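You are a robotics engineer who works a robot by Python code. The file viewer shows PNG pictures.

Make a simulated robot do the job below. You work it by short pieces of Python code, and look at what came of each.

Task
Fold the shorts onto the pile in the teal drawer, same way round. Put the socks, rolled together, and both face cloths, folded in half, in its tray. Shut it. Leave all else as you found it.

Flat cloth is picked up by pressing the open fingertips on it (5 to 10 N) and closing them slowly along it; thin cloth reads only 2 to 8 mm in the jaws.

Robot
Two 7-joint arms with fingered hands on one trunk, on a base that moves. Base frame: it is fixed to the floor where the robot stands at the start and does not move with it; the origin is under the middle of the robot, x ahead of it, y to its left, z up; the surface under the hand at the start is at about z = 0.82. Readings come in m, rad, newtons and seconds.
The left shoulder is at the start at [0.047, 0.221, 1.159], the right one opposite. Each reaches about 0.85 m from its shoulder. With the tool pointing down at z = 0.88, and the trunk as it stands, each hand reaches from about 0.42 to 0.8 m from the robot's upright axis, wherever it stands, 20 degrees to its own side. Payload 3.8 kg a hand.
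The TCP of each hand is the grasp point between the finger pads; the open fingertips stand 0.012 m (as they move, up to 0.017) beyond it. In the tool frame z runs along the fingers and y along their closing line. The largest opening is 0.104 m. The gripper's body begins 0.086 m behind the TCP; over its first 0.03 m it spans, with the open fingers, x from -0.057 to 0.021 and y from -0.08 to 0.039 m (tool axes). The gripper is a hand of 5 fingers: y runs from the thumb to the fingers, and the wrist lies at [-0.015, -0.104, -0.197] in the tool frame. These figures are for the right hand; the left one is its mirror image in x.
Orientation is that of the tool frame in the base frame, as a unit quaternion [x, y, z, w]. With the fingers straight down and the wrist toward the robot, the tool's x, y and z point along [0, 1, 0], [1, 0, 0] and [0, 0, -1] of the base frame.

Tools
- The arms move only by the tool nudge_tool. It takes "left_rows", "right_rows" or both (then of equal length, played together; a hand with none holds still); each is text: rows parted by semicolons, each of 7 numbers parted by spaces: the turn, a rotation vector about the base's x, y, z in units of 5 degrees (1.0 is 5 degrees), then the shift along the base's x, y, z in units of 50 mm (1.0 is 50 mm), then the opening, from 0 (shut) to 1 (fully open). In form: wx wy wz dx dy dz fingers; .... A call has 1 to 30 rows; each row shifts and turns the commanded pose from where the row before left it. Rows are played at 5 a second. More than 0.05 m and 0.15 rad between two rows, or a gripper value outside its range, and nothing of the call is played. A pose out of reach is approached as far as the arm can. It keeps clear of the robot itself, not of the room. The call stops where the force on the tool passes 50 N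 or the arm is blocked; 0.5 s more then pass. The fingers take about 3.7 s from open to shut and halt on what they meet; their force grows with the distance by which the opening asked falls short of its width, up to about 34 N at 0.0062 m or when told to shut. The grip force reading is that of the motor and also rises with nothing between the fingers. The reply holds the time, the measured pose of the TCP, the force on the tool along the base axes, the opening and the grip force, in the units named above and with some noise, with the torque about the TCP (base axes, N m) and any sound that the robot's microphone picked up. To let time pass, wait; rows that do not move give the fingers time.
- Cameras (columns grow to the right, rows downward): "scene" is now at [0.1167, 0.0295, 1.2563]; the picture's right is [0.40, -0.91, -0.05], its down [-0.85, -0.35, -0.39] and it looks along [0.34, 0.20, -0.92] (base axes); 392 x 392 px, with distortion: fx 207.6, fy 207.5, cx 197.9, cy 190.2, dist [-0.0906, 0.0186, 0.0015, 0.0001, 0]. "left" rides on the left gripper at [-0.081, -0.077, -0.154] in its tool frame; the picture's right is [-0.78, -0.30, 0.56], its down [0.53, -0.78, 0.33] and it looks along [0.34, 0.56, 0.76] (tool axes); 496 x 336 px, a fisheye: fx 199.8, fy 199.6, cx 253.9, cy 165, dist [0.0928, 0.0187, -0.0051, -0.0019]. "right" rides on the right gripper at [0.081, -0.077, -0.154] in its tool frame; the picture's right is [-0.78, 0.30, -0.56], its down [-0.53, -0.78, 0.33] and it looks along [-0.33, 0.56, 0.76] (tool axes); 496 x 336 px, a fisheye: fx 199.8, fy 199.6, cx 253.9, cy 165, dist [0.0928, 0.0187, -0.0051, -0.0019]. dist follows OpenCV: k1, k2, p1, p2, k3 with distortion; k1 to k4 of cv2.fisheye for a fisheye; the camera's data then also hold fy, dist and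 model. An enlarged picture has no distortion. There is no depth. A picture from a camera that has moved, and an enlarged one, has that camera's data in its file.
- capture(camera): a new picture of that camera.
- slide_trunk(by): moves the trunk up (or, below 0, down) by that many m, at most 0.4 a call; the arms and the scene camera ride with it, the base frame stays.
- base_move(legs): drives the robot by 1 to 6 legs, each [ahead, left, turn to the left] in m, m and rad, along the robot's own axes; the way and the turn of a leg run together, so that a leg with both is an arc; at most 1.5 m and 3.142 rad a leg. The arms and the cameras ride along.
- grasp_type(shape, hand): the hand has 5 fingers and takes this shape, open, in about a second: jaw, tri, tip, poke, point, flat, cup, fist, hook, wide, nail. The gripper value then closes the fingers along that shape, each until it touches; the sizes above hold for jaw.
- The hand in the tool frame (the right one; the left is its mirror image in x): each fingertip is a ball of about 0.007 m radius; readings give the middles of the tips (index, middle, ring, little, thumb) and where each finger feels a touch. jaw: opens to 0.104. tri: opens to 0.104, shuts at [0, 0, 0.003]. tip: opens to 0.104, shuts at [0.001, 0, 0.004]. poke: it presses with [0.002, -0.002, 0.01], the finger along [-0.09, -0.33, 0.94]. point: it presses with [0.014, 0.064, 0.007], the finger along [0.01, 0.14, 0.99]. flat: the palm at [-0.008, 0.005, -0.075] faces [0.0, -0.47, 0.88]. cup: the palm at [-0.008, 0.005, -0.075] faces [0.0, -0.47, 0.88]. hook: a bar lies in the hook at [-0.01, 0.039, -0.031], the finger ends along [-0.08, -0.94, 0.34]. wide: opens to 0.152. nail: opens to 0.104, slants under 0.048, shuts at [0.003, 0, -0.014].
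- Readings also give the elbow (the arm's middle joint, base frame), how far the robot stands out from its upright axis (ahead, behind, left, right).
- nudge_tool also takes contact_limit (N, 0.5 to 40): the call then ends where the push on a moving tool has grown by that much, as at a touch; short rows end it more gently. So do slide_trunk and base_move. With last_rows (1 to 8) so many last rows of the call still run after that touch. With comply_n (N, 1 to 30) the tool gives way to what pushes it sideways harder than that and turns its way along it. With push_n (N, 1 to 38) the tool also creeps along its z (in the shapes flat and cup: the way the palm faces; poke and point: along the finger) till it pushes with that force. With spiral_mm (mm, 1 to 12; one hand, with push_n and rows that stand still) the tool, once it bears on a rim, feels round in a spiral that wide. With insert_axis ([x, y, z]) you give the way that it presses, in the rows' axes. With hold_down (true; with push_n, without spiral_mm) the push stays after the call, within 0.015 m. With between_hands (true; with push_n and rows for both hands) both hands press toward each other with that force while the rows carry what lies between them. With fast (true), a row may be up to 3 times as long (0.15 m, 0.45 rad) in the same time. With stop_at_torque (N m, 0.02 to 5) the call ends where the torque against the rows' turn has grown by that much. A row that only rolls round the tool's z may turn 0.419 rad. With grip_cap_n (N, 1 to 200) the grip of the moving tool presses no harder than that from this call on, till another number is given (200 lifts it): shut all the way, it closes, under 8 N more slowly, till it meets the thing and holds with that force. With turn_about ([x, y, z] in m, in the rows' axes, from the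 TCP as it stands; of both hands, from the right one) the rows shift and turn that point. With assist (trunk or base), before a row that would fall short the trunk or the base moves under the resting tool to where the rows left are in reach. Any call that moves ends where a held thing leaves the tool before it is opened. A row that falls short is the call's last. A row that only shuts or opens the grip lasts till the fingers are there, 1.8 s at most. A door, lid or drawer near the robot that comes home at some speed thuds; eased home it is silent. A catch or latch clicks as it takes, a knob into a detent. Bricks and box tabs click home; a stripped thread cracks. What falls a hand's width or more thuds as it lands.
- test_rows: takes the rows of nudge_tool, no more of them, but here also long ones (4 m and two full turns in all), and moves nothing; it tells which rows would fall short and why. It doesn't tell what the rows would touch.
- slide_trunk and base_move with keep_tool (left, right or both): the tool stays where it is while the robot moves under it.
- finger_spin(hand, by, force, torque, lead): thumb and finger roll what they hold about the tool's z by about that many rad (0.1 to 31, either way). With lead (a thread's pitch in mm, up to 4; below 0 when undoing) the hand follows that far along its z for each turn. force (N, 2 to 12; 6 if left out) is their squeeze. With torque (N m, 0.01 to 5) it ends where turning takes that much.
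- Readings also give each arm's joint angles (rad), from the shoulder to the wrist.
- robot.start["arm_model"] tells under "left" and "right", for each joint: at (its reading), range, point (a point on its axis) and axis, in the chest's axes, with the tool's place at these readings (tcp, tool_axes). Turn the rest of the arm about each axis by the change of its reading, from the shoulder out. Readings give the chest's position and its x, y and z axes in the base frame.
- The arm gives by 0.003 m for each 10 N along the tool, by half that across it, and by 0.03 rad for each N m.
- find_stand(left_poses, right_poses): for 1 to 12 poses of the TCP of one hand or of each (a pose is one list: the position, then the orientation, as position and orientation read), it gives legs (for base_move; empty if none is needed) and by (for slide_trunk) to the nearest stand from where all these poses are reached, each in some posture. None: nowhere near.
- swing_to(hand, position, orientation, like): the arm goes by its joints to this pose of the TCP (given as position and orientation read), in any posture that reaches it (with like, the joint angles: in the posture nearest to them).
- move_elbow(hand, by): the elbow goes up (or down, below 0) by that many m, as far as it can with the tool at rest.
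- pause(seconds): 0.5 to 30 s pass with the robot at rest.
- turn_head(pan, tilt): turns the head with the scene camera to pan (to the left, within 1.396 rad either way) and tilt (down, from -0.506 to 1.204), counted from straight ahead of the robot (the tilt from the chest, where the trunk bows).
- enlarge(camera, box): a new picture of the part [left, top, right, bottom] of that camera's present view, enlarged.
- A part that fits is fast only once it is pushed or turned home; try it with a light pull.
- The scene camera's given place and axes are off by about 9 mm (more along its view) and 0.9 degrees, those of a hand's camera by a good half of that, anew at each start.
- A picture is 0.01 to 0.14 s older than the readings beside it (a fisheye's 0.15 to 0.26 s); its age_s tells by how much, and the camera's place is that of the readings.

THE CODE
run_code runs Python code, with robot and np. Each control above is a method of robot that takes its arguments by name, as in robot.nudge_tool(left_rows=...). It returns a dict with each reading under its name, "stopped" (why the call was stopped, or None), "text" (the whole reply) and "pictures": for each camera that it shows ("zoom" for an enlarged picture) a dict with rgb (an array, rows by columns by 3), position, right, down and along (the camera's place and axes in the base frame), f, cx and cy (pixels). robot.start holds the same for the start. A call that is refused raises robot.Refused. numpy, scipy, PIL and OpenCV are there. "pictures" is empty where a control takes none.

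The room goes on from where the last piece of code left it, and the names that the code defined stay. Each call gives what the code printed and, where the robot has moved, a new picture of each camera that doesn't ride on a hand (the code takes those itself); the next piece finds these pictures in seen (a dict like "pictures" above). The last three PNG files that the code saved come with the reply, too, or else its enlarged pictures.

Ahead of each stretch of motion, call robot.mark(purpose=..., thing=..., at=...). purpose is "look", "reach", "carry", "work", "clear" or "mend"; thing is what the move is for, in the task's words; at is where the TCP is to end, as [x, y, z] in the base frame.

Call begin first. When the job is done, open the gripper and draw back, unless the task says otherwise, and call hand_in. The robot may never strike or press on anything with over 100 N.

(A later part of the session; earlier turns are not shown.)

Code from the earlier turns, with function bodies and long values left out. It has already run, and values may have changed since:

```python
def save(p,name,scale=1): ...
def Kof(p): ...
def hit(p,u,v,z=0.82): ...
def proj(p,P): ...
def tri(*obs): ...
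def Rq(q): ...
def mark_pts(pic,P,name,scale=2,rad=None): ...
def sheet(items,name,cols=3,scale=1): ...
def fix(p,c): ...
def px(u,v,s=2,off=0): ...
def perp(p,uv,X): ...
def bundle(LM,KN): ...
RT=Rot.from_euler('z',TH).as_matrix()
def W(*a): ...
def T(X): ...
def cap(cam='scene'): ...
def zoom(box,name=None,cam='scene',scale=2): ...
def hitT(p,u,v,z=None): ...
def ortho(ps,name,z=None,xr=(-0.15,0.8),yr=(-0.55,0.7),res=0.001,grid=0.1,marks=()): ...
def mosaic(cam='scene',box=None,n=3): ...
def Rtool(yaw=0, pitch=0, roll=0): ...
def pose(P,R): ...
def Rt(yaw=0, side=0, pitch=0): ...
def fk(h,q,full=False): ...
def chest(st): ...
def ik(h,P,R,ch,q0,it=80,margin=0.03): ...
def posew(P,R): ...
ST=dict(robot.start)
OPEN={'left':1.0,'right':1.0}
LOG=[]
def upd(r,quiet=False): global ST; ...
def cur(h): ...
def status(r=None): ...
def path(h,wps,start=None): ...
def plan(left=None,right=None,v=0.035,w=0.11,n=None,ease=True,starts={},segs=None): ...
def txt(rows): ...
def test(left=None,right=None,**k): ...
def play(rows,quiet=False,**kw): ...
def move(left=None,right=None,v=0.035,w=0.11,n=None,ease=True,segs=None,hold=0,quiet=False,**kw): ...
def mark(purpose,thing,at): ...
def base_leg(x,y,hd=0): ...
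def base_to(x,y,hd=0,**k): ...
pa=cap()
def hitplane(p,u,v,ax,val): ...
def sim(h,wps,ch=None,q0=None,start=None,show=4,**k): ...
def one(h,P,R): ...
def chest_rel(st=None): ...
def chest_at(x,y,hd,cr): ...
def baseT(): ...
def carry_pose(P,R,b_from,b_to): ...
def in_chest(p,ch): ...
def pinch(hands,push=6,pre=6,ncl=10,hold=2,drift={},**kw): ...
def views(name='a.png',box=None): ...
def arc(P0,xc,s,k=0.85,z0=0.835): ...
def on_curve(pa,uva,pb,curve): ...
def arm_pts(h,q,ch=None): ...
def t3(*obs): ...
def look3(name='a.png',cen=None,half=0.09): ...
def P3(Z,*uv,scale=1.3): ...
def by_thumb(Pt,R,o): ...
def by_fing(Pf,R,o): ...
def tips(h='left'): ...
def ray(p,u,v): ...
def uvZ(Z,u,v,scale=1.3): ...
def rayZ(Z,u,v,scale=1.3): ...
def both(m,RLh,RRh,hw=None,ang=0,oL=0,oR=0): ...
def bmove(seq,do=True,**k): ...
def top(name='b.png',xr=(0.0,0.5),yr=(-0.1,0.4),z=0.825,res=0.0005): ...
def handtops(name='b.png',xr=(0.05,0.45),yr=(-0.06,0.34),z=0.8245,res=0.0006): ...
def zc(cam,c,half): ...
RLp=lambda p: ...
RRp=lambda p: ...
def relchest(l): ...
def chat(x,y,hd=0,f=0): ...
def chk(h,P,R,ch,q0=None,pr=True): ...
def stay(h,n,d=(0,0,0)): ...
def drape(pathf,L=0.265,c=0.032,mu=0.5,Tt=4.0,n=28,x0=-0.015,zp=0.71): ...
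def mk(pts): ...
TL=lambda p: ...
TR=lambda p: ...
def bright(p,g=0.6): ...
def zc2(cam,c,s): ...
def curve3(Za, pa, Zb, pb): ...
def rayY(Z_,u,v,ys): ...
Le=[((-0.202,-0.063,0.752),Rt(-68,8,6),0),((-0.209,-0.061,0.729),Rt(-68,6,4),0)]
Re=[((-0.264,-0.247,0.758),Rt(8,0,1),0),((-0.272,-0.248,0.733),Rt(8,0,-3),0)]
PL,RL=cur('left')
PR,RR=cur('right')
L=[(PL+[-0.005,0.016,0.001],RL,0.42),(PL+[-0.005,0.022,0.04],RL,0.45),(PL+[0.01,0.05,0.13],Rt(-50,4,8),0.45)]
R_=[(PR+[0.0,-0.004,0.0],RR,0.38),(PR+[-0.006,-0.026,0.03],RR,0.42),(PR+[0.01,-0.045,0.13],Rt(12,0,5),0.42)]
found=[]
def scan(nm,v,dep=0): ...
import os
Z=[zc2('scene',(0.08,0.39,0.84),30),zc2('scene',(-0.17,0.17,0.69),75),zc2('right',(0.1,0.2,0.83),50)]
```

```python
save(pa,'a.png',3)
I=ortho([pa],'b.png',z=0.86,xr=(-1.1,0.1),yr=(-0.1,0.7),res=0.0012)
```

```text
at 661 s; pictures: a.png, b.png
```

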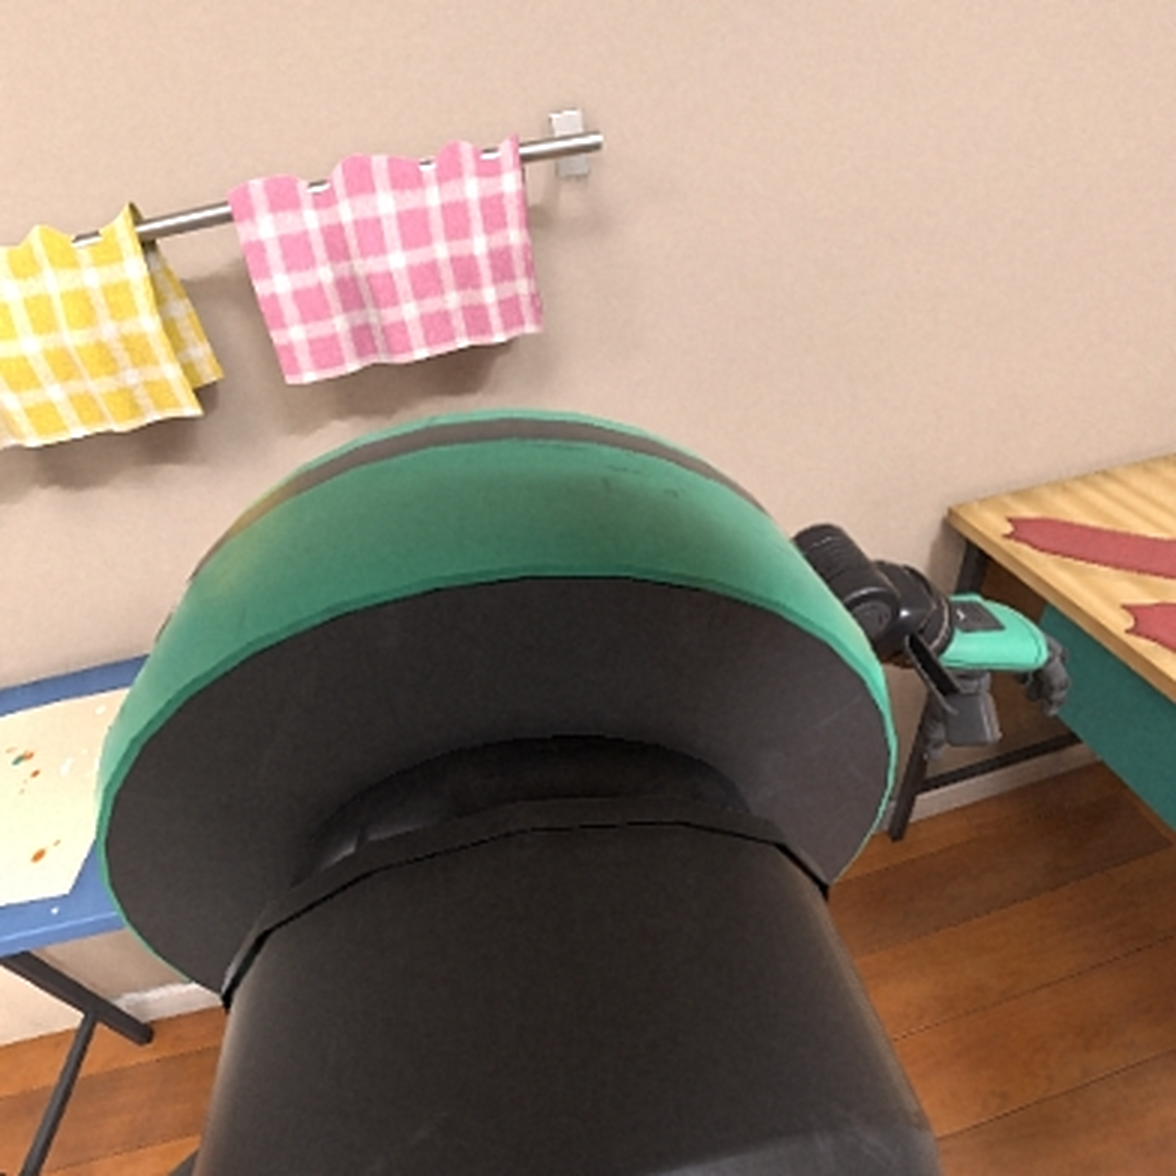

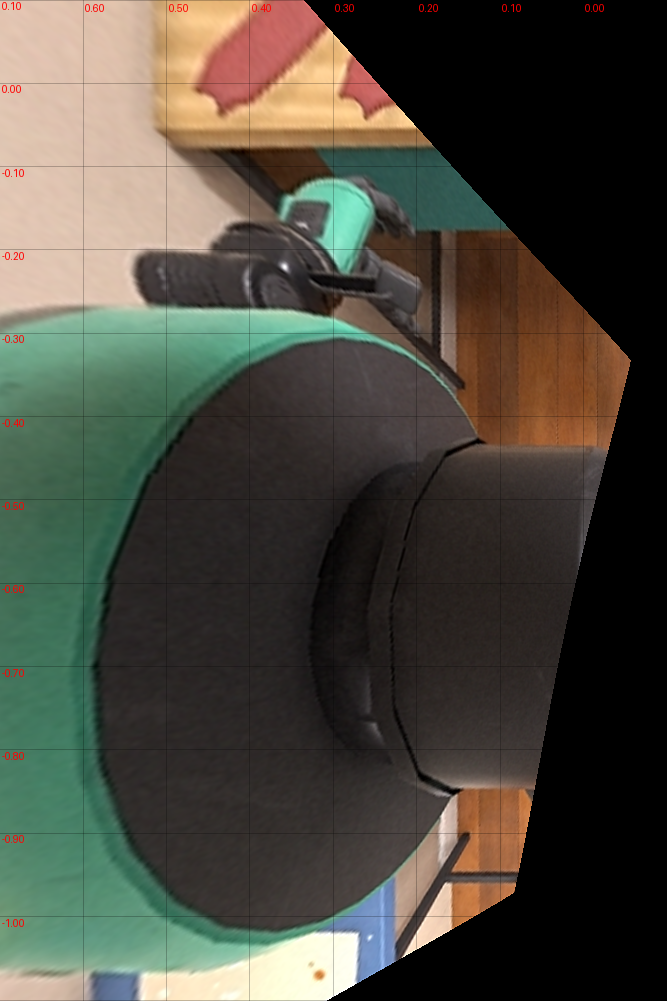

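```python
L=[((-0.10,0.11,0.915),Rt(-20,0,14),0.7),((0.005,0.255,0.935),Rt(14,0,15),1.0)]
R_=[((-0.23,-0.27,0.885),Rt(18,0,8),0.38),((-0.17,-0.22,0.90),Rt(25,0,10),0.33)]
sim('left',L,show=3)
t=test(left=L,right=R_)
mark('reach','socks',(0.05,0.378,0.935))
if 'every row' in t['text']:
    r=move(left=L,right=R_)
    if ST['left_elbow'] is not None and T(ST['left_elbow'])[1]<0.26: r=base_to(-0.622,-0.132,0)
Z=look3('a.png',np.array([0.08,0.39,0.84]),0.1)
```

```text
0 [-0.199  -0.0111  0.86  ] e 0.000 [ 0.62  1.35 -0.76  2.02  1.52 -0.67 -0.43] elb [-0.56  0.25  1.1 ]
3 [-0.1499  0.0471  0.8926] e 0.000 [ 0.66  1.38 -0.71  1.91  1.51 -0.64 -0.26] elb [-0.56  0.25  1.11]
6 [-0.0922  0.1202  0.9172] e 0.000 [ 0.73  1.32 -0.68  1.72  1.37 -0.65 -0.01] elb [-0.55  0.25  1.1 ]
9 [-0.0357  0.1967  0.931 ] e 0.000 [ 0.88  1.17 -0.68  1.47  1.08 -0.77  0.24] elb [-0.51  0.23  1.08]
12 [0.005 0.255 0.935] e 0.000 [ 1.02  1.01 -0.69  1.2   0.88 -0.82  0.34] elb [-0.47  0.21  1.07]
12 rows: every row is in reach
left fingertips at the last pose, as now bent (base frame): [[0.335, 0.431, 0.938], [0.329, 0.447, 0.938], [0.323, 0.463, 0.942], [0.317, 0.476, 0.954], [0.278, 0.416, 0.923]]
right fingertips at the last pose, as now bent (base frame): [[0.206, -0.045, 0.901], [0.216, -0.059, 0.901], [0.225, -0.074, 0.905], [0.232, -0.086, 0.917], [0.162, -0.08, 0.892]]
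t=663.6 stopped: None | base T [-0.6652 -0.2527] hd -0.2
   left [0.0054 0.2552 0.9344] F [-0.4 -0.1 -0.1] w 0.0969 g 0.0 q [ 1.03  1.01 -0.7   1.2   0.88 -0.81  0.35] elb [-0.47  0.21  1.07]
   right [-0.1696 -0.2201  0.8996] F [1.3 0.3 0.4] w 0.0344 g 0.1 q [ 0.97  0.48 -1.08  1.99  0.42 -1.31  0.8 ] elb [-0.41 -0.58  0.99]
   > left joints allow a turn about the tool's z of: [0.873, -1.571]
   > right joints allow a turn about the tool's z of: [1.047, -3.665]
   > stops so far: 3
t=665.5 stopped: None | base T [-0.623  -0.1289] hd 0.4
   left [0.0449 0.3821 0.9347] F [-0.2  0.3 -0.4] w 0.0969 g 0.1 q [ 1.02  1.01 -0.7   1.2   0.88 -0.81  0.35] elb [-0.43  0.33  1.07]
   right [-0.127  -0.094   0.8995] F [1.3 0.3 0.1] w 0.0344 g 0.1 q [ 0.97  0.48 -1.08  1.99  0.42 -1.31  0.8 ] elb [-0.36 -0.46  0.99]
   > stops so far: 3
at 666 s; pictures: scene, a.png
```

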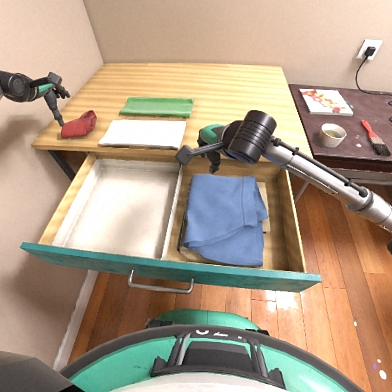

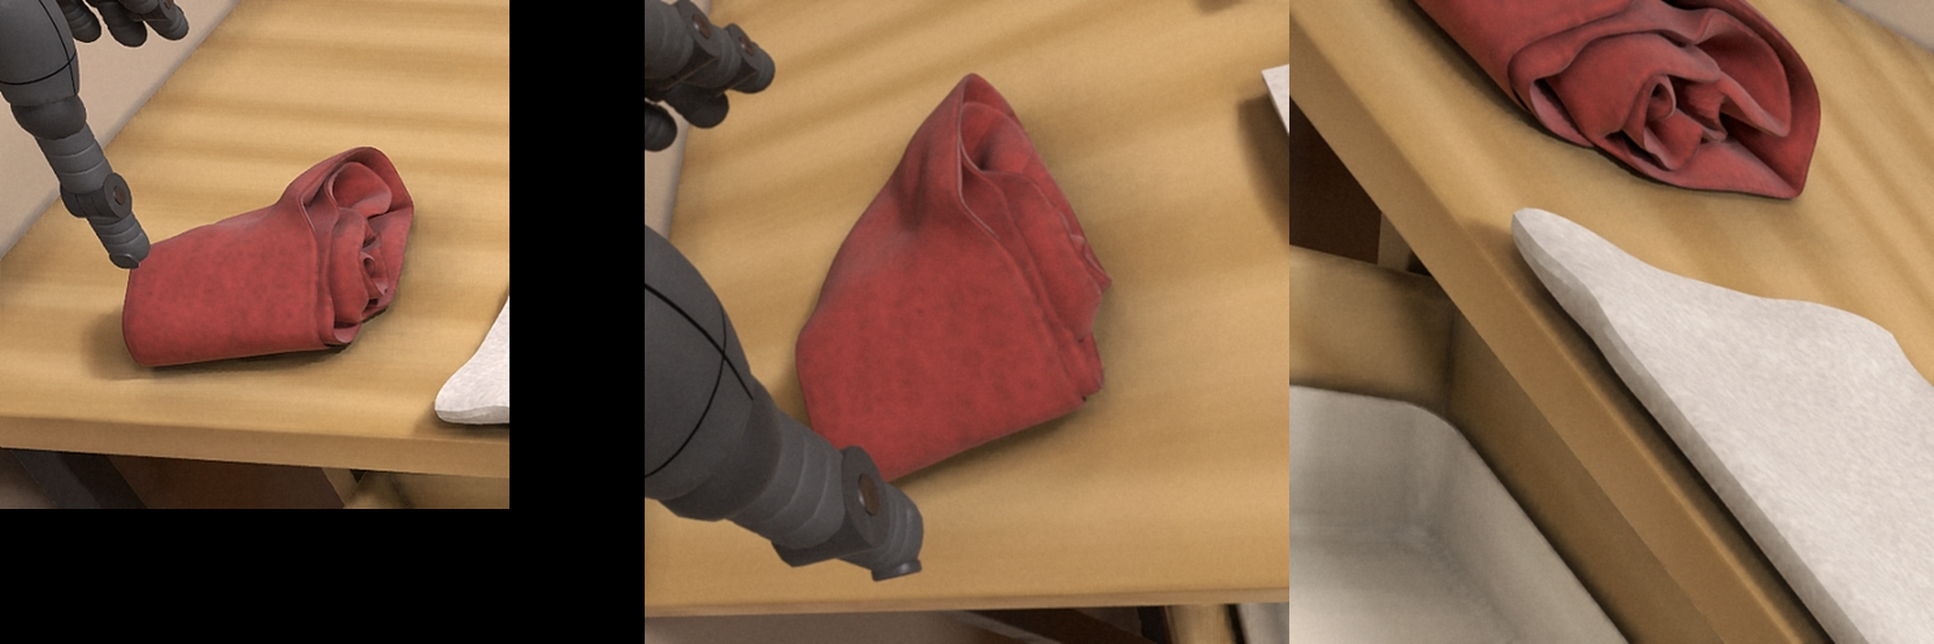

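```python
print('heel top',P3(Z,(367,148),(972,75)))
print('right near',P3(Z,(345,343),(1086,400),(1560,140)))
print('notch',P3(Z,(298,200),(962,205),(1640,8)))
print('left shoulder',P3(Z,(140,248),(805,330)))
ims=[ortho(mosaic('left',(120,30,440,330),3),None,z=z,xr=(-0.04,0.2),yr=(0.27,0.51),res=0.0004,grid=0.02,marks=[cur('left')[0]]) for z in(0.825,0.85)]
sheet(ims,'b.png',2,1)
Z2=[zc2('scene',(0.08,0.39,0.84),22),zc2('left',(0.08,0.39,0.84),70),zc2('right',(0.08,0.39,0.84),30)]
sheet([bright(z,0.8) for z in Z2],'a.png',3,1.3)
```

```text
heel top (array([0.1495, 0.3619, 0.859 ]), [0.0021, 0.0021])
right near (array([0.0439, 0.3491, 0.8235]), [0.0046, 0.0036, 0.0011])
notch (array([0.0892, 0.3705, 0.8619]), [0.0058, 0.0066, 0.0123])
left shoulder (array([0.0716, 0.4408, 0.8513]), [0.0018, 0.0018])
at 669 s; pictures: b.png, a.png
```

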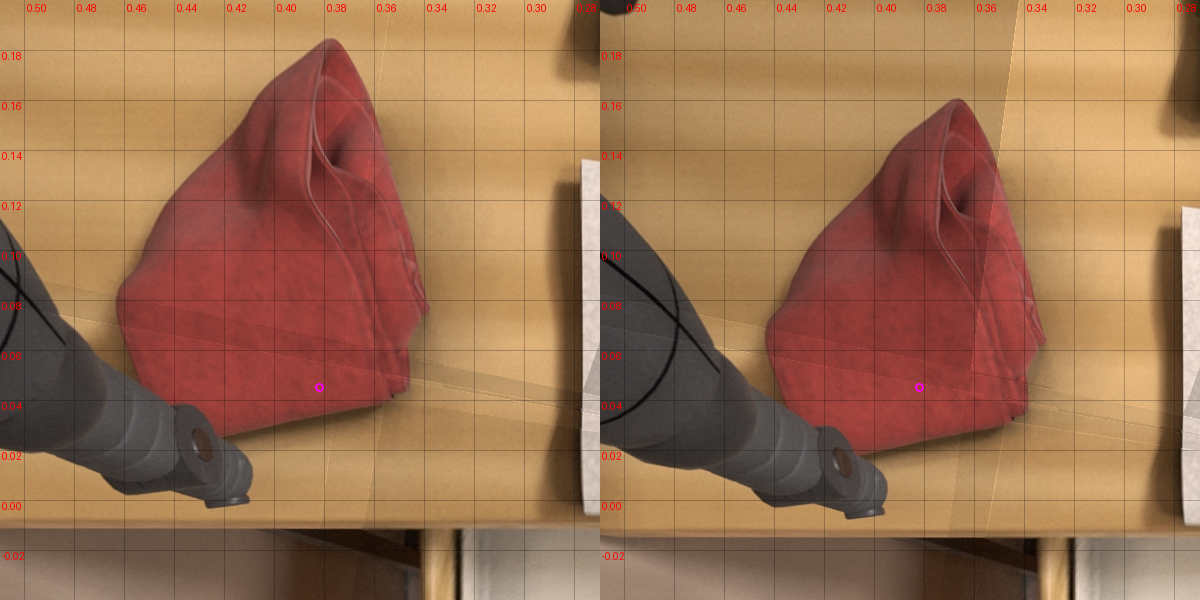

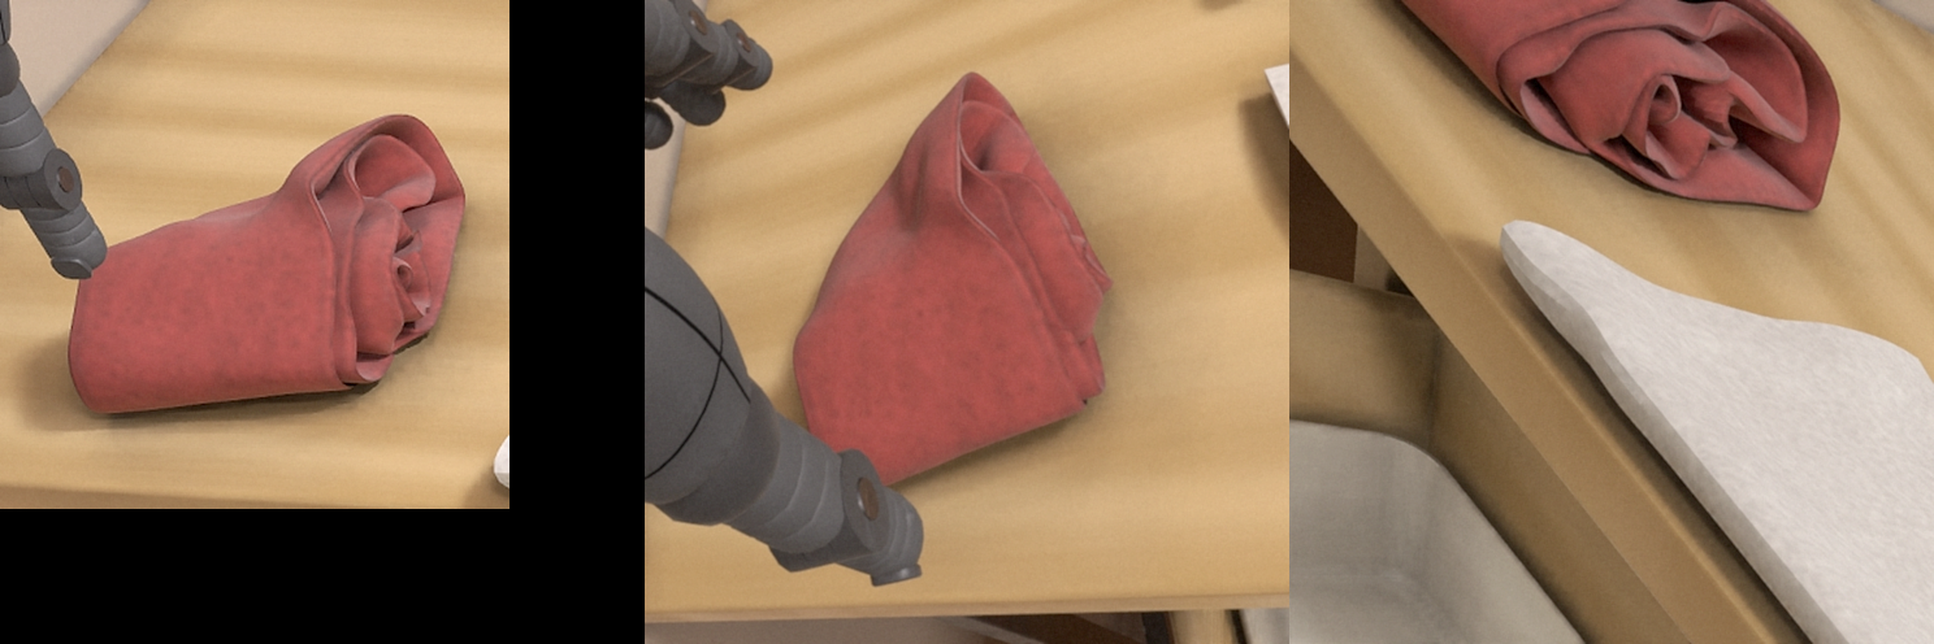

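```python
for i,l in enumerate(LOG):
    if 'left_position' in l:
        P_=T(l['left_position'])
        if abs(P_[0]-0.08)<0.08 and P_[1]>0.2 and P_[2]<0.9 and l['time_s']<480:
            print(i,l['time_s'],np.round(P_,3),'w',l['left_grip_width'],'g',l['left_gripper_force'],'F',np.round(np.array(l['left_wrist_force'])@RT,1))
p=cap(); Zs=zoom([40,140,200,300],'a.png',scale=3)
I=top('b.png',xr=(-0.4,0.1),yr=(-0.05,0.42),z=0.68)
```

```text
68 189.9 [0.058 0.451 0.845] w 0.0409 g 0.1 F [-0.6  0.5 -0.3]
69 195.4 [0.057 0.452 0.834] w 0.0076 g 33.4 F [-1.9 -0.7  7.1]
70 196.9 [0.069 0.44  0.881] w 0.0045 g 34.4 F [-0.3  0.3 -0.4]
74 215.7 [0.066 0.243 0.858] w 0.0045 g 34.1 F [-0.2  0.5  0.3]
75 219.4 [0.062 0.25  0.89 ] w 0.0311 g 0.0 F [-0.7  0.2 -0.1]
77 222.9 [0.086 0.232 0.846] w 0.0311 g 0.0 F [-0.5  0.4  0.1]
116 365.3 [0.088 0.217 0.868] w 0.0 g 34.2 F [-0.6  0.2  0.6]
117 368.1 [0.096 0.221 0.859] w 0.0 g 34.1 F [-0.5  0.5  1.3]
118 370.2 [0.096 0.221 0.859] w 0.0 g 34.0 F [-0.5  0.5  0.9]
120 374.9 [0.078 0.218 0.872] w 0.0378 g 0.1 F [-0.1  0.2  0. ]
121 376.9 [0.077 0.219 0.85 ] w 0.0353 g 0.0 F [0.3 0.6 2.3]
122 383.1 [0.078 0.404 0.848] w 0.0221 g 0.7 F [-0.3 -0.7  3.6]
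123 385.3 [0.085 0.408 0.898] w 0.035 g 0.0 F [ 0.   0.4 -0.1]
at 671 s; pictures: a.png, b.png
```

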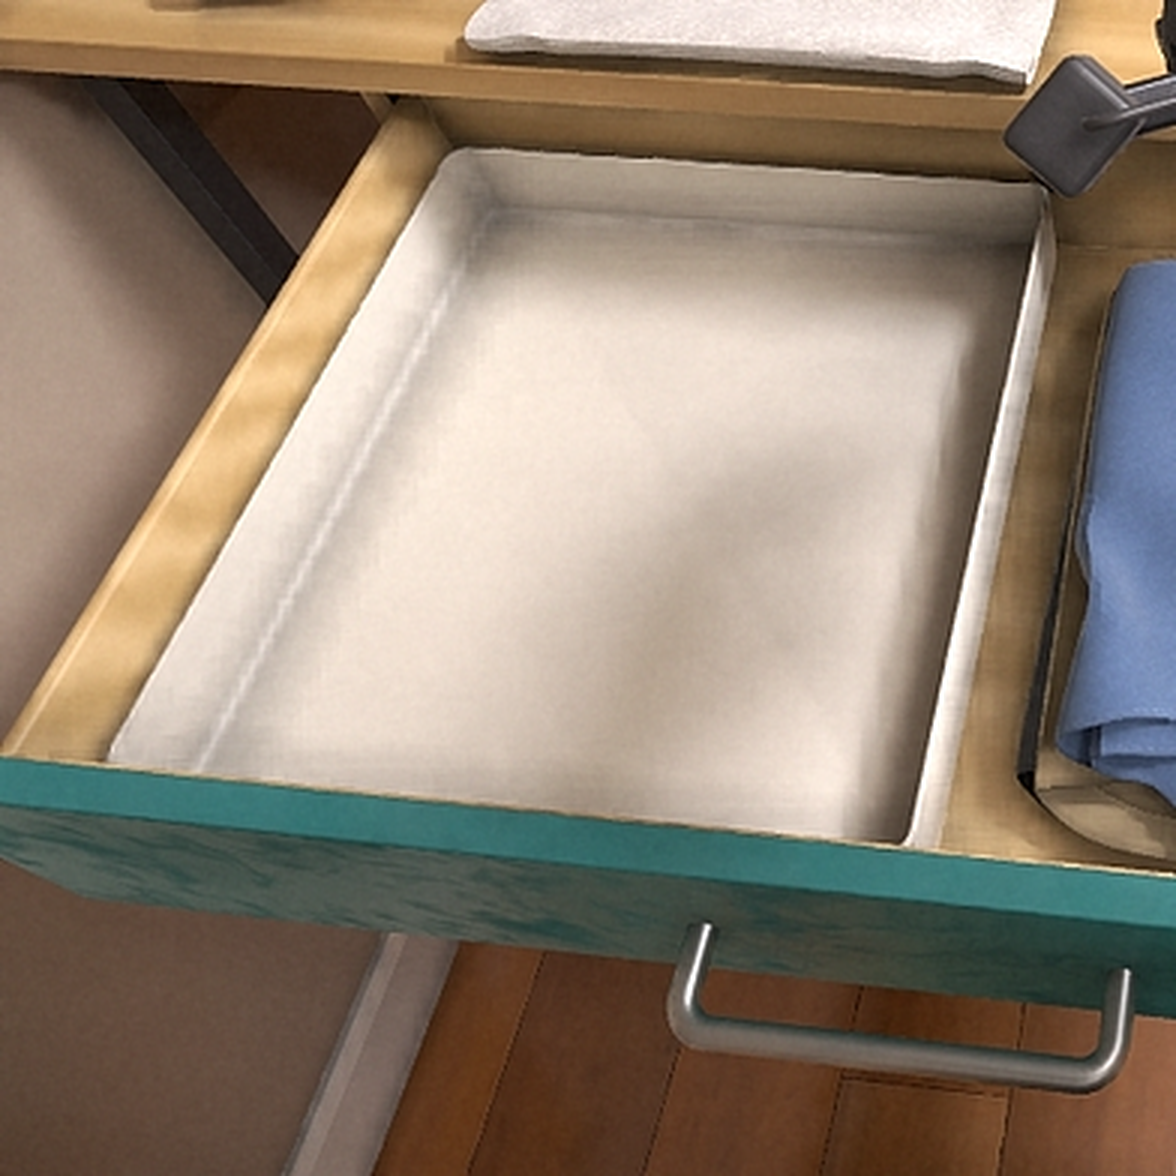

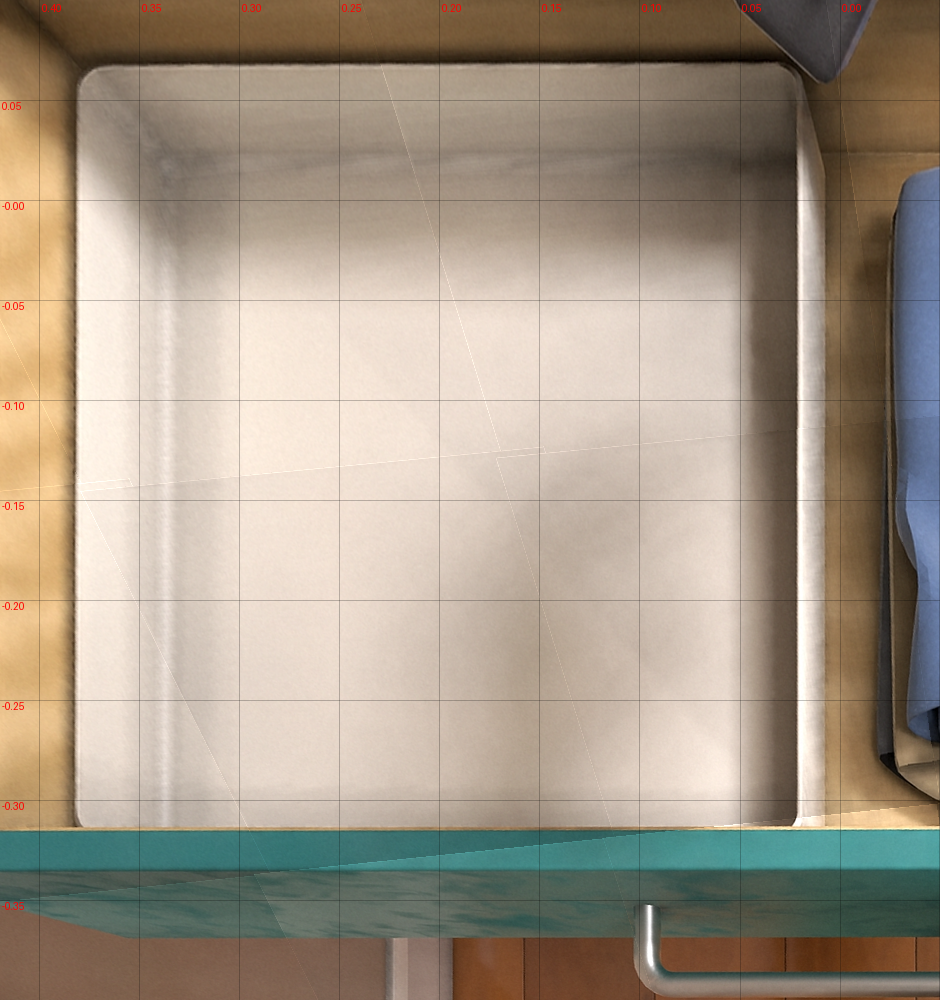

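```python
ch=chest(ST); qL=ST['left_joint angles']
for R in (Rt(20,0,4),Rt(20,0,8),Rt(20,0,12),Rt(20,0,16)):
    chk('left',(0.075,0.392,0.835),R,ch,qL)
for R in (Rt(-70,20,8),Rt(-70,10,8),Rt(-60,20,8)):
    chk('left',(-0.048,0.19,0.70),R,ch,qL)
t=test(left=[((0.074,0.392,0.90),Rt(20,0,10),1.0),((0.075,0.392,0.836),Rt(20,0,9),1.0)])
```

```text
left (0.075, 0.392, 0.835) e 0.000 [ 1.28  0.61 -0.77  0.42  0.9  -0.75  0.07] elb [-0.34  0.25  1.08]
   left (0.075, 0.392, 0.835) e 0.000 [ 1.17  0.7  -0.77  0.63  0.85 -0.71  0.2 ] elb [-0.37  0.27  1.06]
   left (0.075, 0.392, 0.835) e 0.000 [ 1.09  0.75 -0.76  0.75  0.79 -0.66  0.31] elb [-0.38  0.28  1.05]
   left (0.075, 0.392, 0.835) e 0.000 [ 1.03  0.79 -0.76  0.84  0.72 -0.59  0.41] elb [-0.4   0.29  1.04]
   left (-0.048, 0.19, 0.7) e 0.000 [ 0.69  0.8  -0.74  1.07  1.86 -0.82 -1.76] elb [-0.45  0.29  0.99]
   left (-0.048, 0.19, 0.7) e 0.000 [ 0.81  0.71 -0.75  0.86  1.83 -1.02 -1.7 ] elb [-0.42  0.27  0.99]
   left (-0.048, 0.19, 0.7) e 0.000 [ 0.66  0.87 -0.81  1.21  1.8  -0.62 -1.51] elb [-0.46  0.3   0.99]
5 rows: every row is in reach
left fingertips at the last pose, as now bent (base frame): [[0.415, 0.59, 0.842], [0.408, 0.607, 0.841], [0.4, 0.622, 0.844], [0.388, 0.633, 0.862], [0.308, 0.545, 0.825]]
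at 673 s; pictures: scene
```

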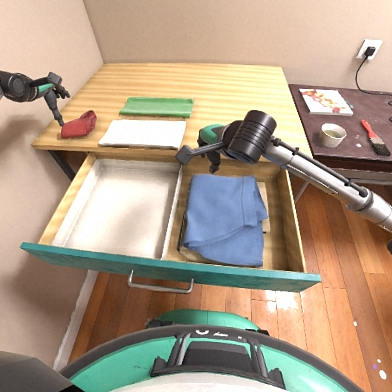

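```python
RK=Rt(20,0,6)
mark('reach','socks',(0.074,0.391,0.838))
r=move(left=[((0.072,0.391,0.895),Rt(19,0,8),1.0),((0.074,0.391,0.848),RK,1.0)],v=0.025,quiet=True)
r=move(left=[((0.074,0.391,0.836),RK,1.0)],n=3,ease=False,contact_limit=2)
tips('left')
Z2=[zc2('scene',(0.08,0.39,0.84),24),zc2('left',(0.08,0.39,0.84),90),zc2('right',(0.08,0.39,0.84),30)]
sheet([bright(z,0.8) for z in Z2],'a.png',3,1.3)
```

```text
t=675.9 stopped: None | base T [-0.623 -0.129] hd 0.4
   left [0.0732 0.3908 0.8365] F [-0.1 -0.1  0.1] w 0.0969 g 0.0 q [ 1.19  0.68 -0.75  0.59  0.84 -0.76  0.17] elb [-0.36  0.26  1.06]
   right [-0.1268 -0.0938  0.8994] F [1.3 0.3 0.2] w 0.0344 g 0.1 q [ 0.97  0.48 -1.08  1.99  0.42 -1.31  0.8 ] elb [-0.36 -0.46  0.99]
   > left joints allow a turn about the tool's z of: [0.175, -0.698]
   > stops so far: 3
index [0.1295 0.404  0.8394] middle [0.1252 0.4212 0.8387] thumb [0.0187 0.3712 0.8291]
at 676 s; pictures: scene, a.png
```

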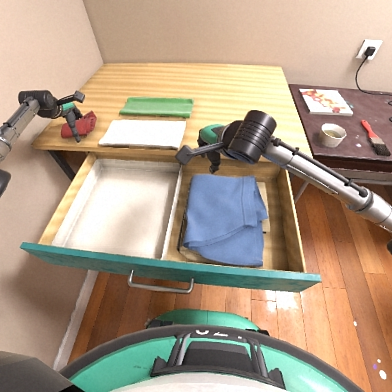

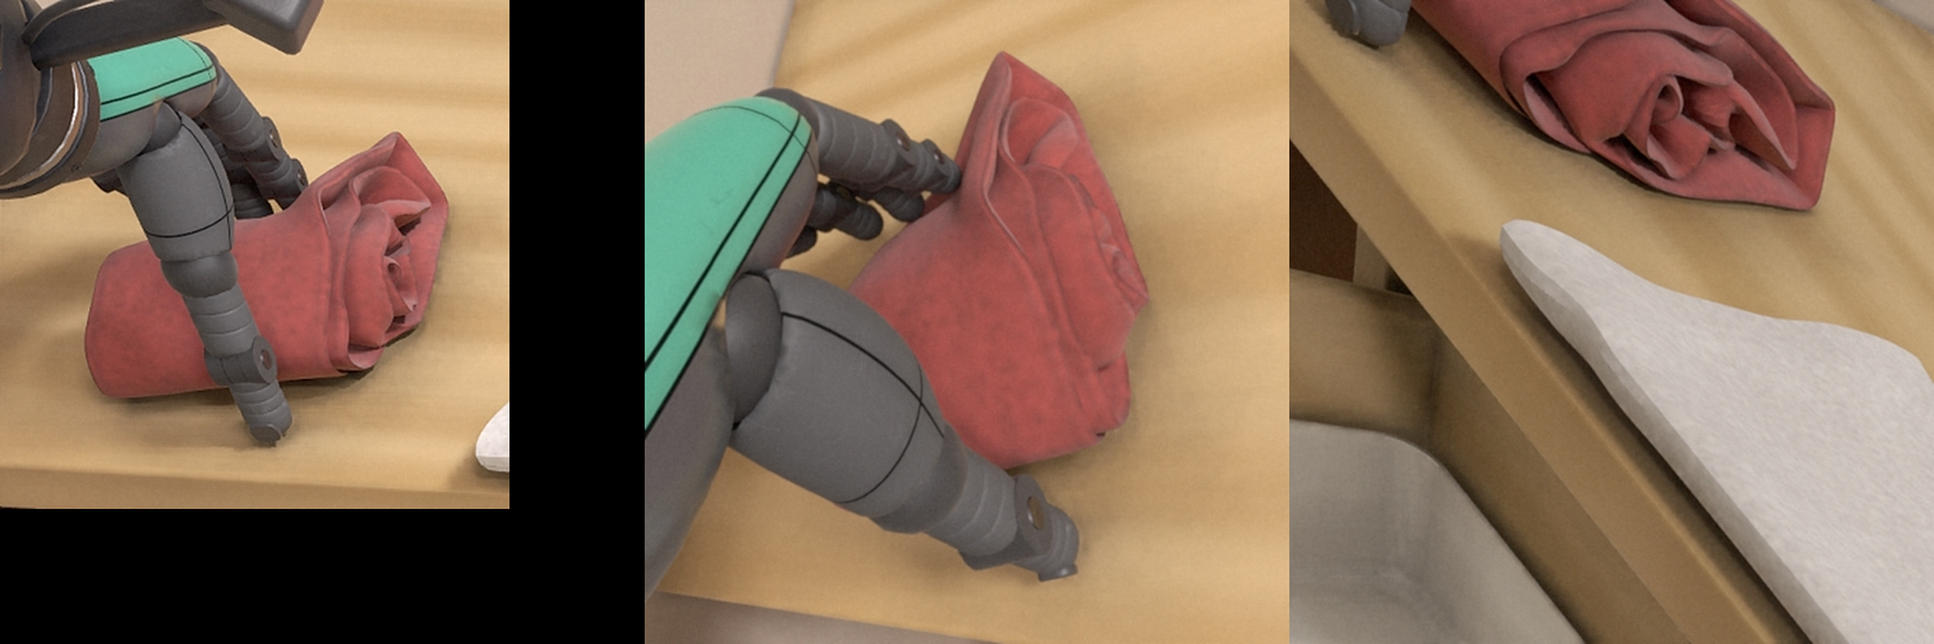

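```python
r=move(left=[((0.074,0.391,0.8345),Rt(20,0,4),0.7),((0.072,0.390,0.8335),Rt(20,0,4),0.34)],segs=[5.5,7],hold=1)
tips('left')
Z2=[zc2('scene',(0.08,0.39,0.84),24),zc2('left',(0.08,0.39,0.84),90),zc2('right',(0.08,0.39,0.84),30)]
sheet([bright(z,0.8) for z in Z2],'a.png',3,1.3)
```

```text
t=683.4 stopped: None | base T [-0.623 -0.129] hd 0.4
   left [0.0722 0.3908 0.834 ] F [0.1 0.2 0.1] w 0.0210 g 2.6 q [ 1.24  0.64 -0.74  0.49  0.87 -0.78  0.1 ] elb [-0.35  0.25  1.07]
   right [-0.1267 -0.0939  0.8994] F [1.3 0.3 0. ] w 0.0344 g 0.1 q [ 0.97  0.48 -1.08  1.99  0.42 -1.31  0.8 ] elb [-0.36 -0.46  0.99]
   > left joints allow a turn about the tool's z of: [0.0, -0.524]
   > stops so far: 3
index [0.0918 0.3911 0.8314] middle [0.0837 0.4071 0.8317] thumb [0.0608 0.3858 0.8318]
at 683 s; pictures: scene, a.png
```

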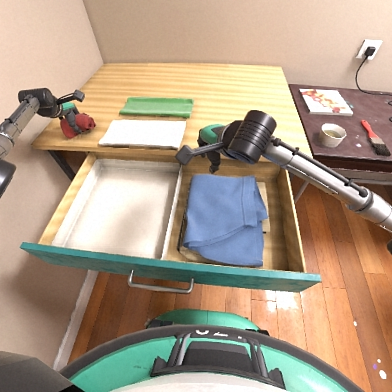

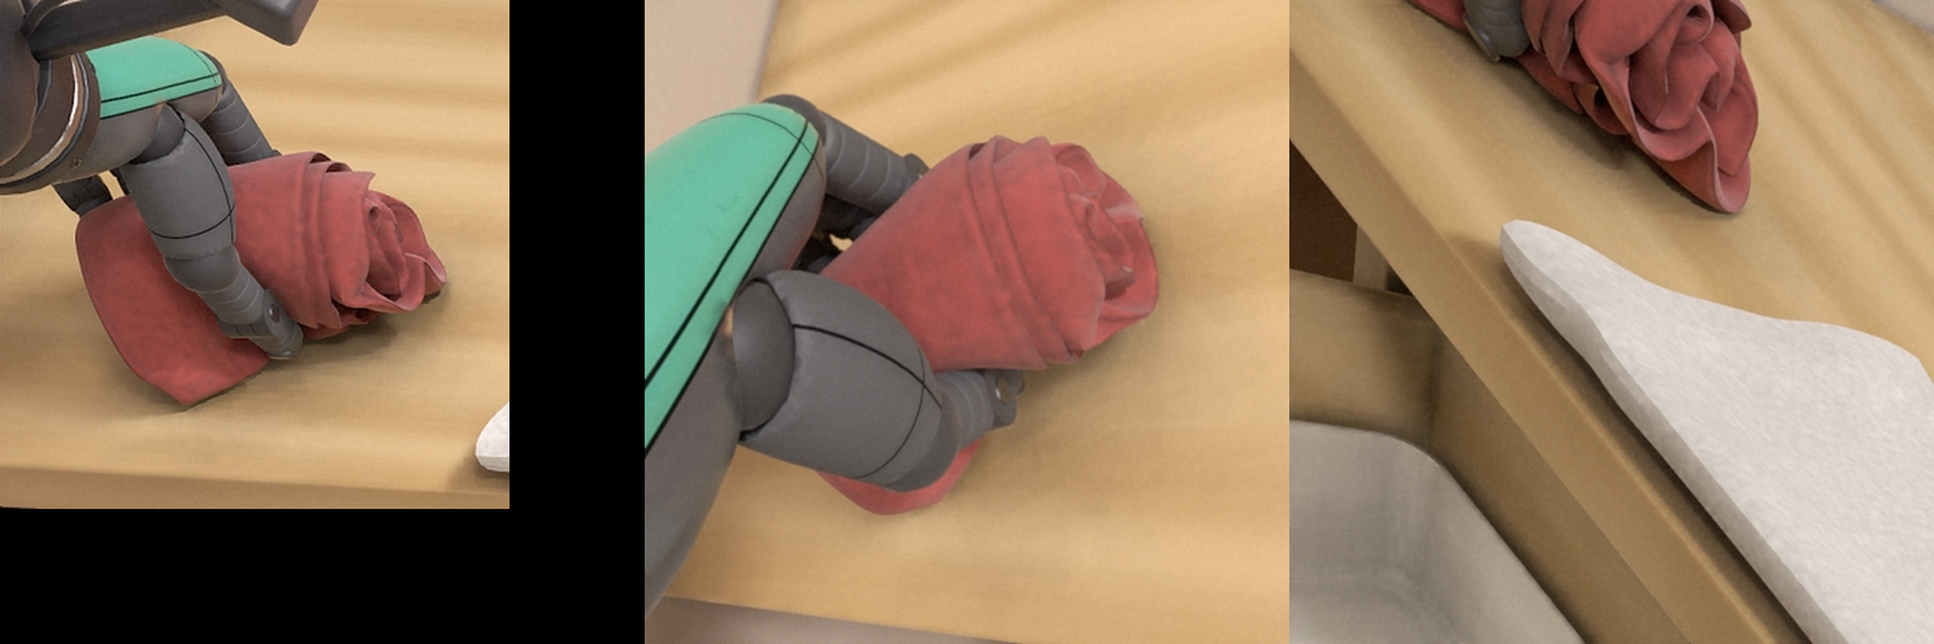

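```python
P,R=cur('left')
r=move(left=[(P,R,0.0)],n=4,ease=False,hold=1,grip_cap_n=8)
mark('carry','socks',(-0.06,0.2,0.70))
r=move(left=[(P+[-0.004,-0.002,0.025],Rt(20,0,6),0.0),(P+[-0.03,-0.02,0.06],Rt(18,0,12),0.0)],v=0.015)
Z2=[zc2('scene',cur('left')[0],26),zc2('left',cur('left')[0],90),zc2('right',cur('left')[0],36)]
sheet([bright(z,0.8) for z in Z2],'a.png',3,1.3)
```

```text
t=685.6 stopped: None | base T [-0.623 -0.129] hd 0.4
   left [0.0725 0.3909 0.8335] F [-0.2  0.4  0.5] w 0.0182 g 8.0 q [ 1.24  0.63 -0.74  0.49  0.87 -0.77  0.09] elb [-0.35  0.25  1.07]
   right [-0.1267 -0.0938  0.8994] F [1.5 0.2 0.1] w 0.0344 g 0.1 q [ 0.97  0.48 -1.08  1.99  0.42 -1.31  0.8 ] elb [-0.36 -0.46  0.99]
   > left joints allow a turn about the tool's z of: [0.0, -0.524]
   > stops so far: 3
t=687.4 stopped: None | base T [-0.623 -0.129] hd 0.4
   left [0.0417 0.3694 0.8938] F [-0.1  0.  -0.5] w 0.0157 g 8.0 q [ 1.    0.97 -0.74  1.19  0.78 -0.83  0.48] elb [-0.43  0.32  1.06]
   right [-0.1269 -0.0937  0.8996] F [1.3 0.3 0. ] w 0.0344 g 0.0 q [ 0.97  0.48 -1.08  1.99  0.42 -1.31  0.8 ] elb [-0.36 -0.46  0.99]
   > left joints allow a turn about the tool's z of: [0.873, -1.396]
   > stops so far: 3
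at 687 s; pictures: scene, a.png
```

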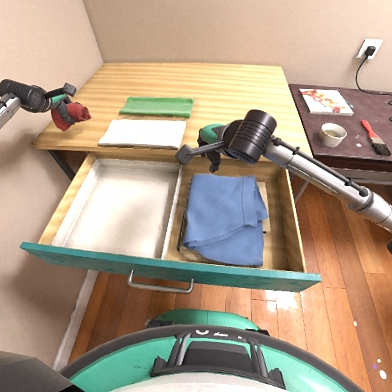

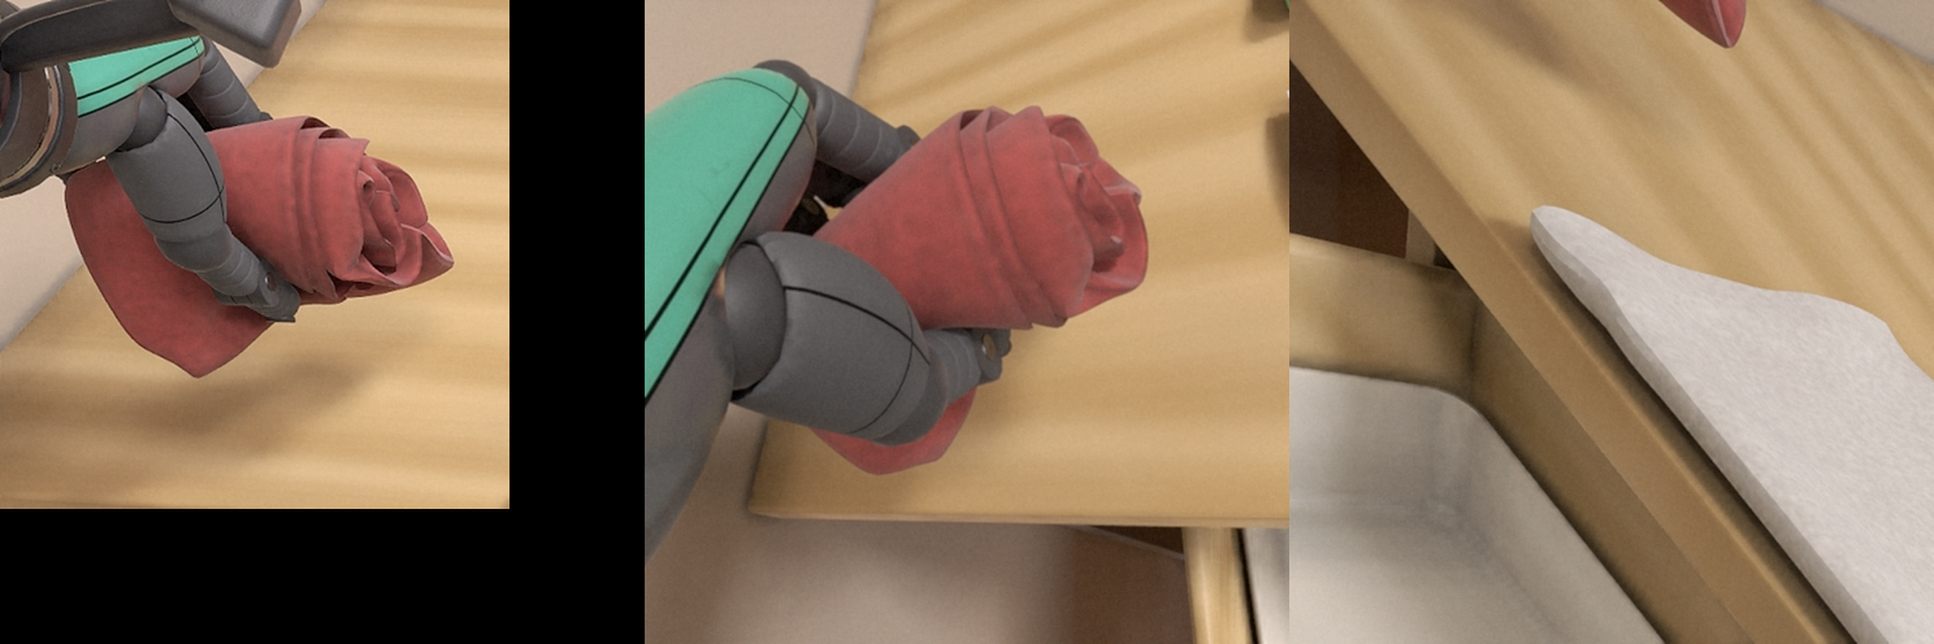

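```python
L=[((-0.075,0.27,0.885),Rt(10,0,18),0),((-0.095,0.185,0.79),Rt(3,0,24),0),((-0.052,0.165,0.732),Rt(0,0,25),0),((-0.046,0.165,0.716),Rt(0,0,25),0)]
sim('left',L,show=3)
t=test(left=L,v=0.03)
if 'every row' in t['text']:
    r=move(left=L,v=0.03,quiet=True)
    r=move(left=[((-0.056,0.165,0.704),Rt(0,0,22),0),((-0.064,0.165,0.688),Rt(0,0,16),0)],v=0.008,ease=False,contact_limit=2)
tips('left')
Z2=[zc2('scene',cur('left')[0],30),zc2('left',cur('left')[0],90),zc2('right',cur('left')[0],60)]
sheet([bright(z,0.8) for z in Z2],'a.png',3,1.3)
```

```text
0 [0.0417 0.3694 0.8938] e 0.000 [ 1.    0.97 -0.74  1.19  0.79 -0.83  0.48] elb [-0.43  0.32  1.06]
3 [-0.0353  0.3178  0.8913] e 0.000 [ 0.69  1.28 -0.69  1.7   0.68 -0.77  0.84] elb [-0.51  0.37  1.08]
6 [-0.0805  0.2543  0.8781] e 0.000 [ 0.51  1.4  -0.69  1.99  0.41 -0.72  1.17] elb [-0.54  0.38  1.11]
9 [-0.0948  0.1893  0.7983] e 0.000 [ 0.36  1.21 -0.75  1.97 -0.07 -0.69  1.39] elb [-0.53  0.36  1.05]
12 [-0.0503  0.165   0.7282] e 0.000 [ 0.43  0.93 -0.81  1.64 -0.23 -0.52  1.34] elb [-0.5   0.31  0.98]
13 [-0.046  0.165  0.716] e 0.000 [ 0.43  0.89 -0.81  1.58 -0.26 -0.49  1.35] elb [-0.5   0.31  0.97]
14 rows: every row is in reach
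left fingertips at the last pose, as now bent (base frame): [[0.281, 0.328, 0.719], [0.278, 0.345, 0.719], [0.273, 0.361, 0.72], [0.266, 0.375, 0.732], [0.256, 0.331, 0.71]]
t=694.2 stopped: stopped in row 5 (left hand): the force on the tool changed by as much as was asked; the commanded pose now lies on the row's line, as far along as the tool got | base T [-0.623 -0.129] hd 0.4
   left [-0.0645  0.1656  0.6892] F [-0.1  0.1  0.9] w 0.0148 g 8.3 q [ 0.53  0.92 -0.94  1.56  0.   -0.54  1.2 ] elb [-0.49  0.31  0.99]
   right [-0.1269 -0.0938  0.8994] F [1.3 0.7 0.2] w 0.0344 g 0.1 q [ 0.97  0.48 -1.08  1.99  0.42 -1.31  0.8 ] elb [-0.36 -0.46  0.99]
   > left_touch: [-, -, -, -, [-0.0039, -0.0137, 0.0118]]
   > left joints allow a turn about the tool's z of: [0.524, -3.142]
   > stops so far: 3
   > stopped in row 5 (left hand): the force on the tool changed by as much as was asked; the commanded pose now lies on the row's line, as far along as the tool got
index [-0.0489  0.1601  0.6894] middle [-0.0498  0.1767  0.6892] thumb [-0.0747  0.1641  0.6839]
at 694 s; pictures: scene, a.png
```

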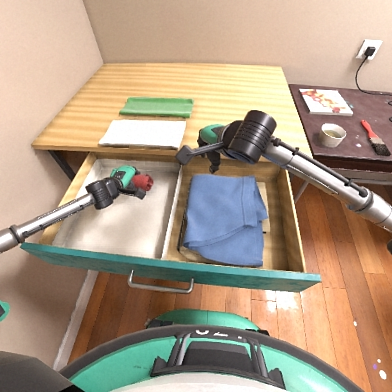

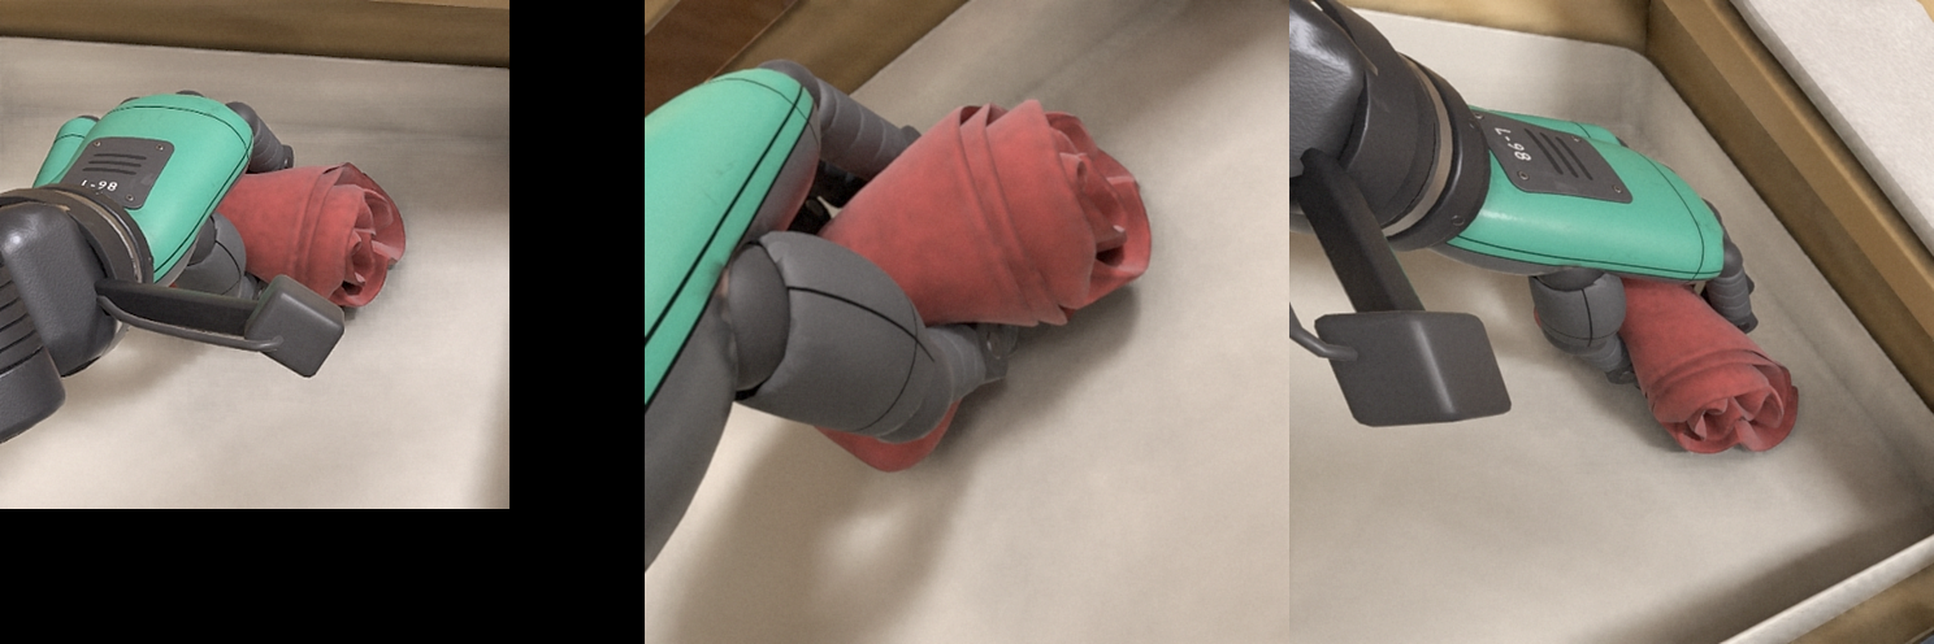

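```python
P,R=cur('left'); OPEN['left']=0.15
mark('clear','socks',(-0.12,0.24,0.80))
r=move(left=[(P+[0.002,0,0.011],R,0.78)],n=12,ease=False,grip_cap_n=200)
tips('left')
Z2=[zc2('scene',cur('left')[0],30),zc2('left',cur('left')[0],90),zc2('right',cur('left')[0],60)]
sheet([bright(z,0.8) for z in Z2],'a.png',3,1.3)
```

```text
t=698.5 stopped: None | base T [-0.6231 -0.129 ] hd 0.4
   left [-0.0623  0.1648  0.7001] F [-0.6  0.2  1. ] w 0.0829 g 0.0 q [ 0.55  0.94 -0.94  1.59  0.04 -0.56  1.18] elb [-0.49  0.32  0.99]
   right [-0.127  -0.0938  0.8996] F [1.2 0.9 0.1] w 0.0344 g 0.1 q [ 0.97  0.48 -1.08  1.99  0.42 -1.31  0.8 ] elb [-0.36 -0.46  0.99]
   > left_touch: [-, -, -, -, [-0.0035, -0.0608, 0.0095]]
   > left joints allow a turn about the tool's z of: [0.524, -3.142]
   > stops so far: 3
index [-0.0152  0.1588  0.7096] middle [-0.0154  0.1749  0.7095] thumb [-0.1132  0.1649  0.6834]
at 699 s; pictures: scene, a.png
```

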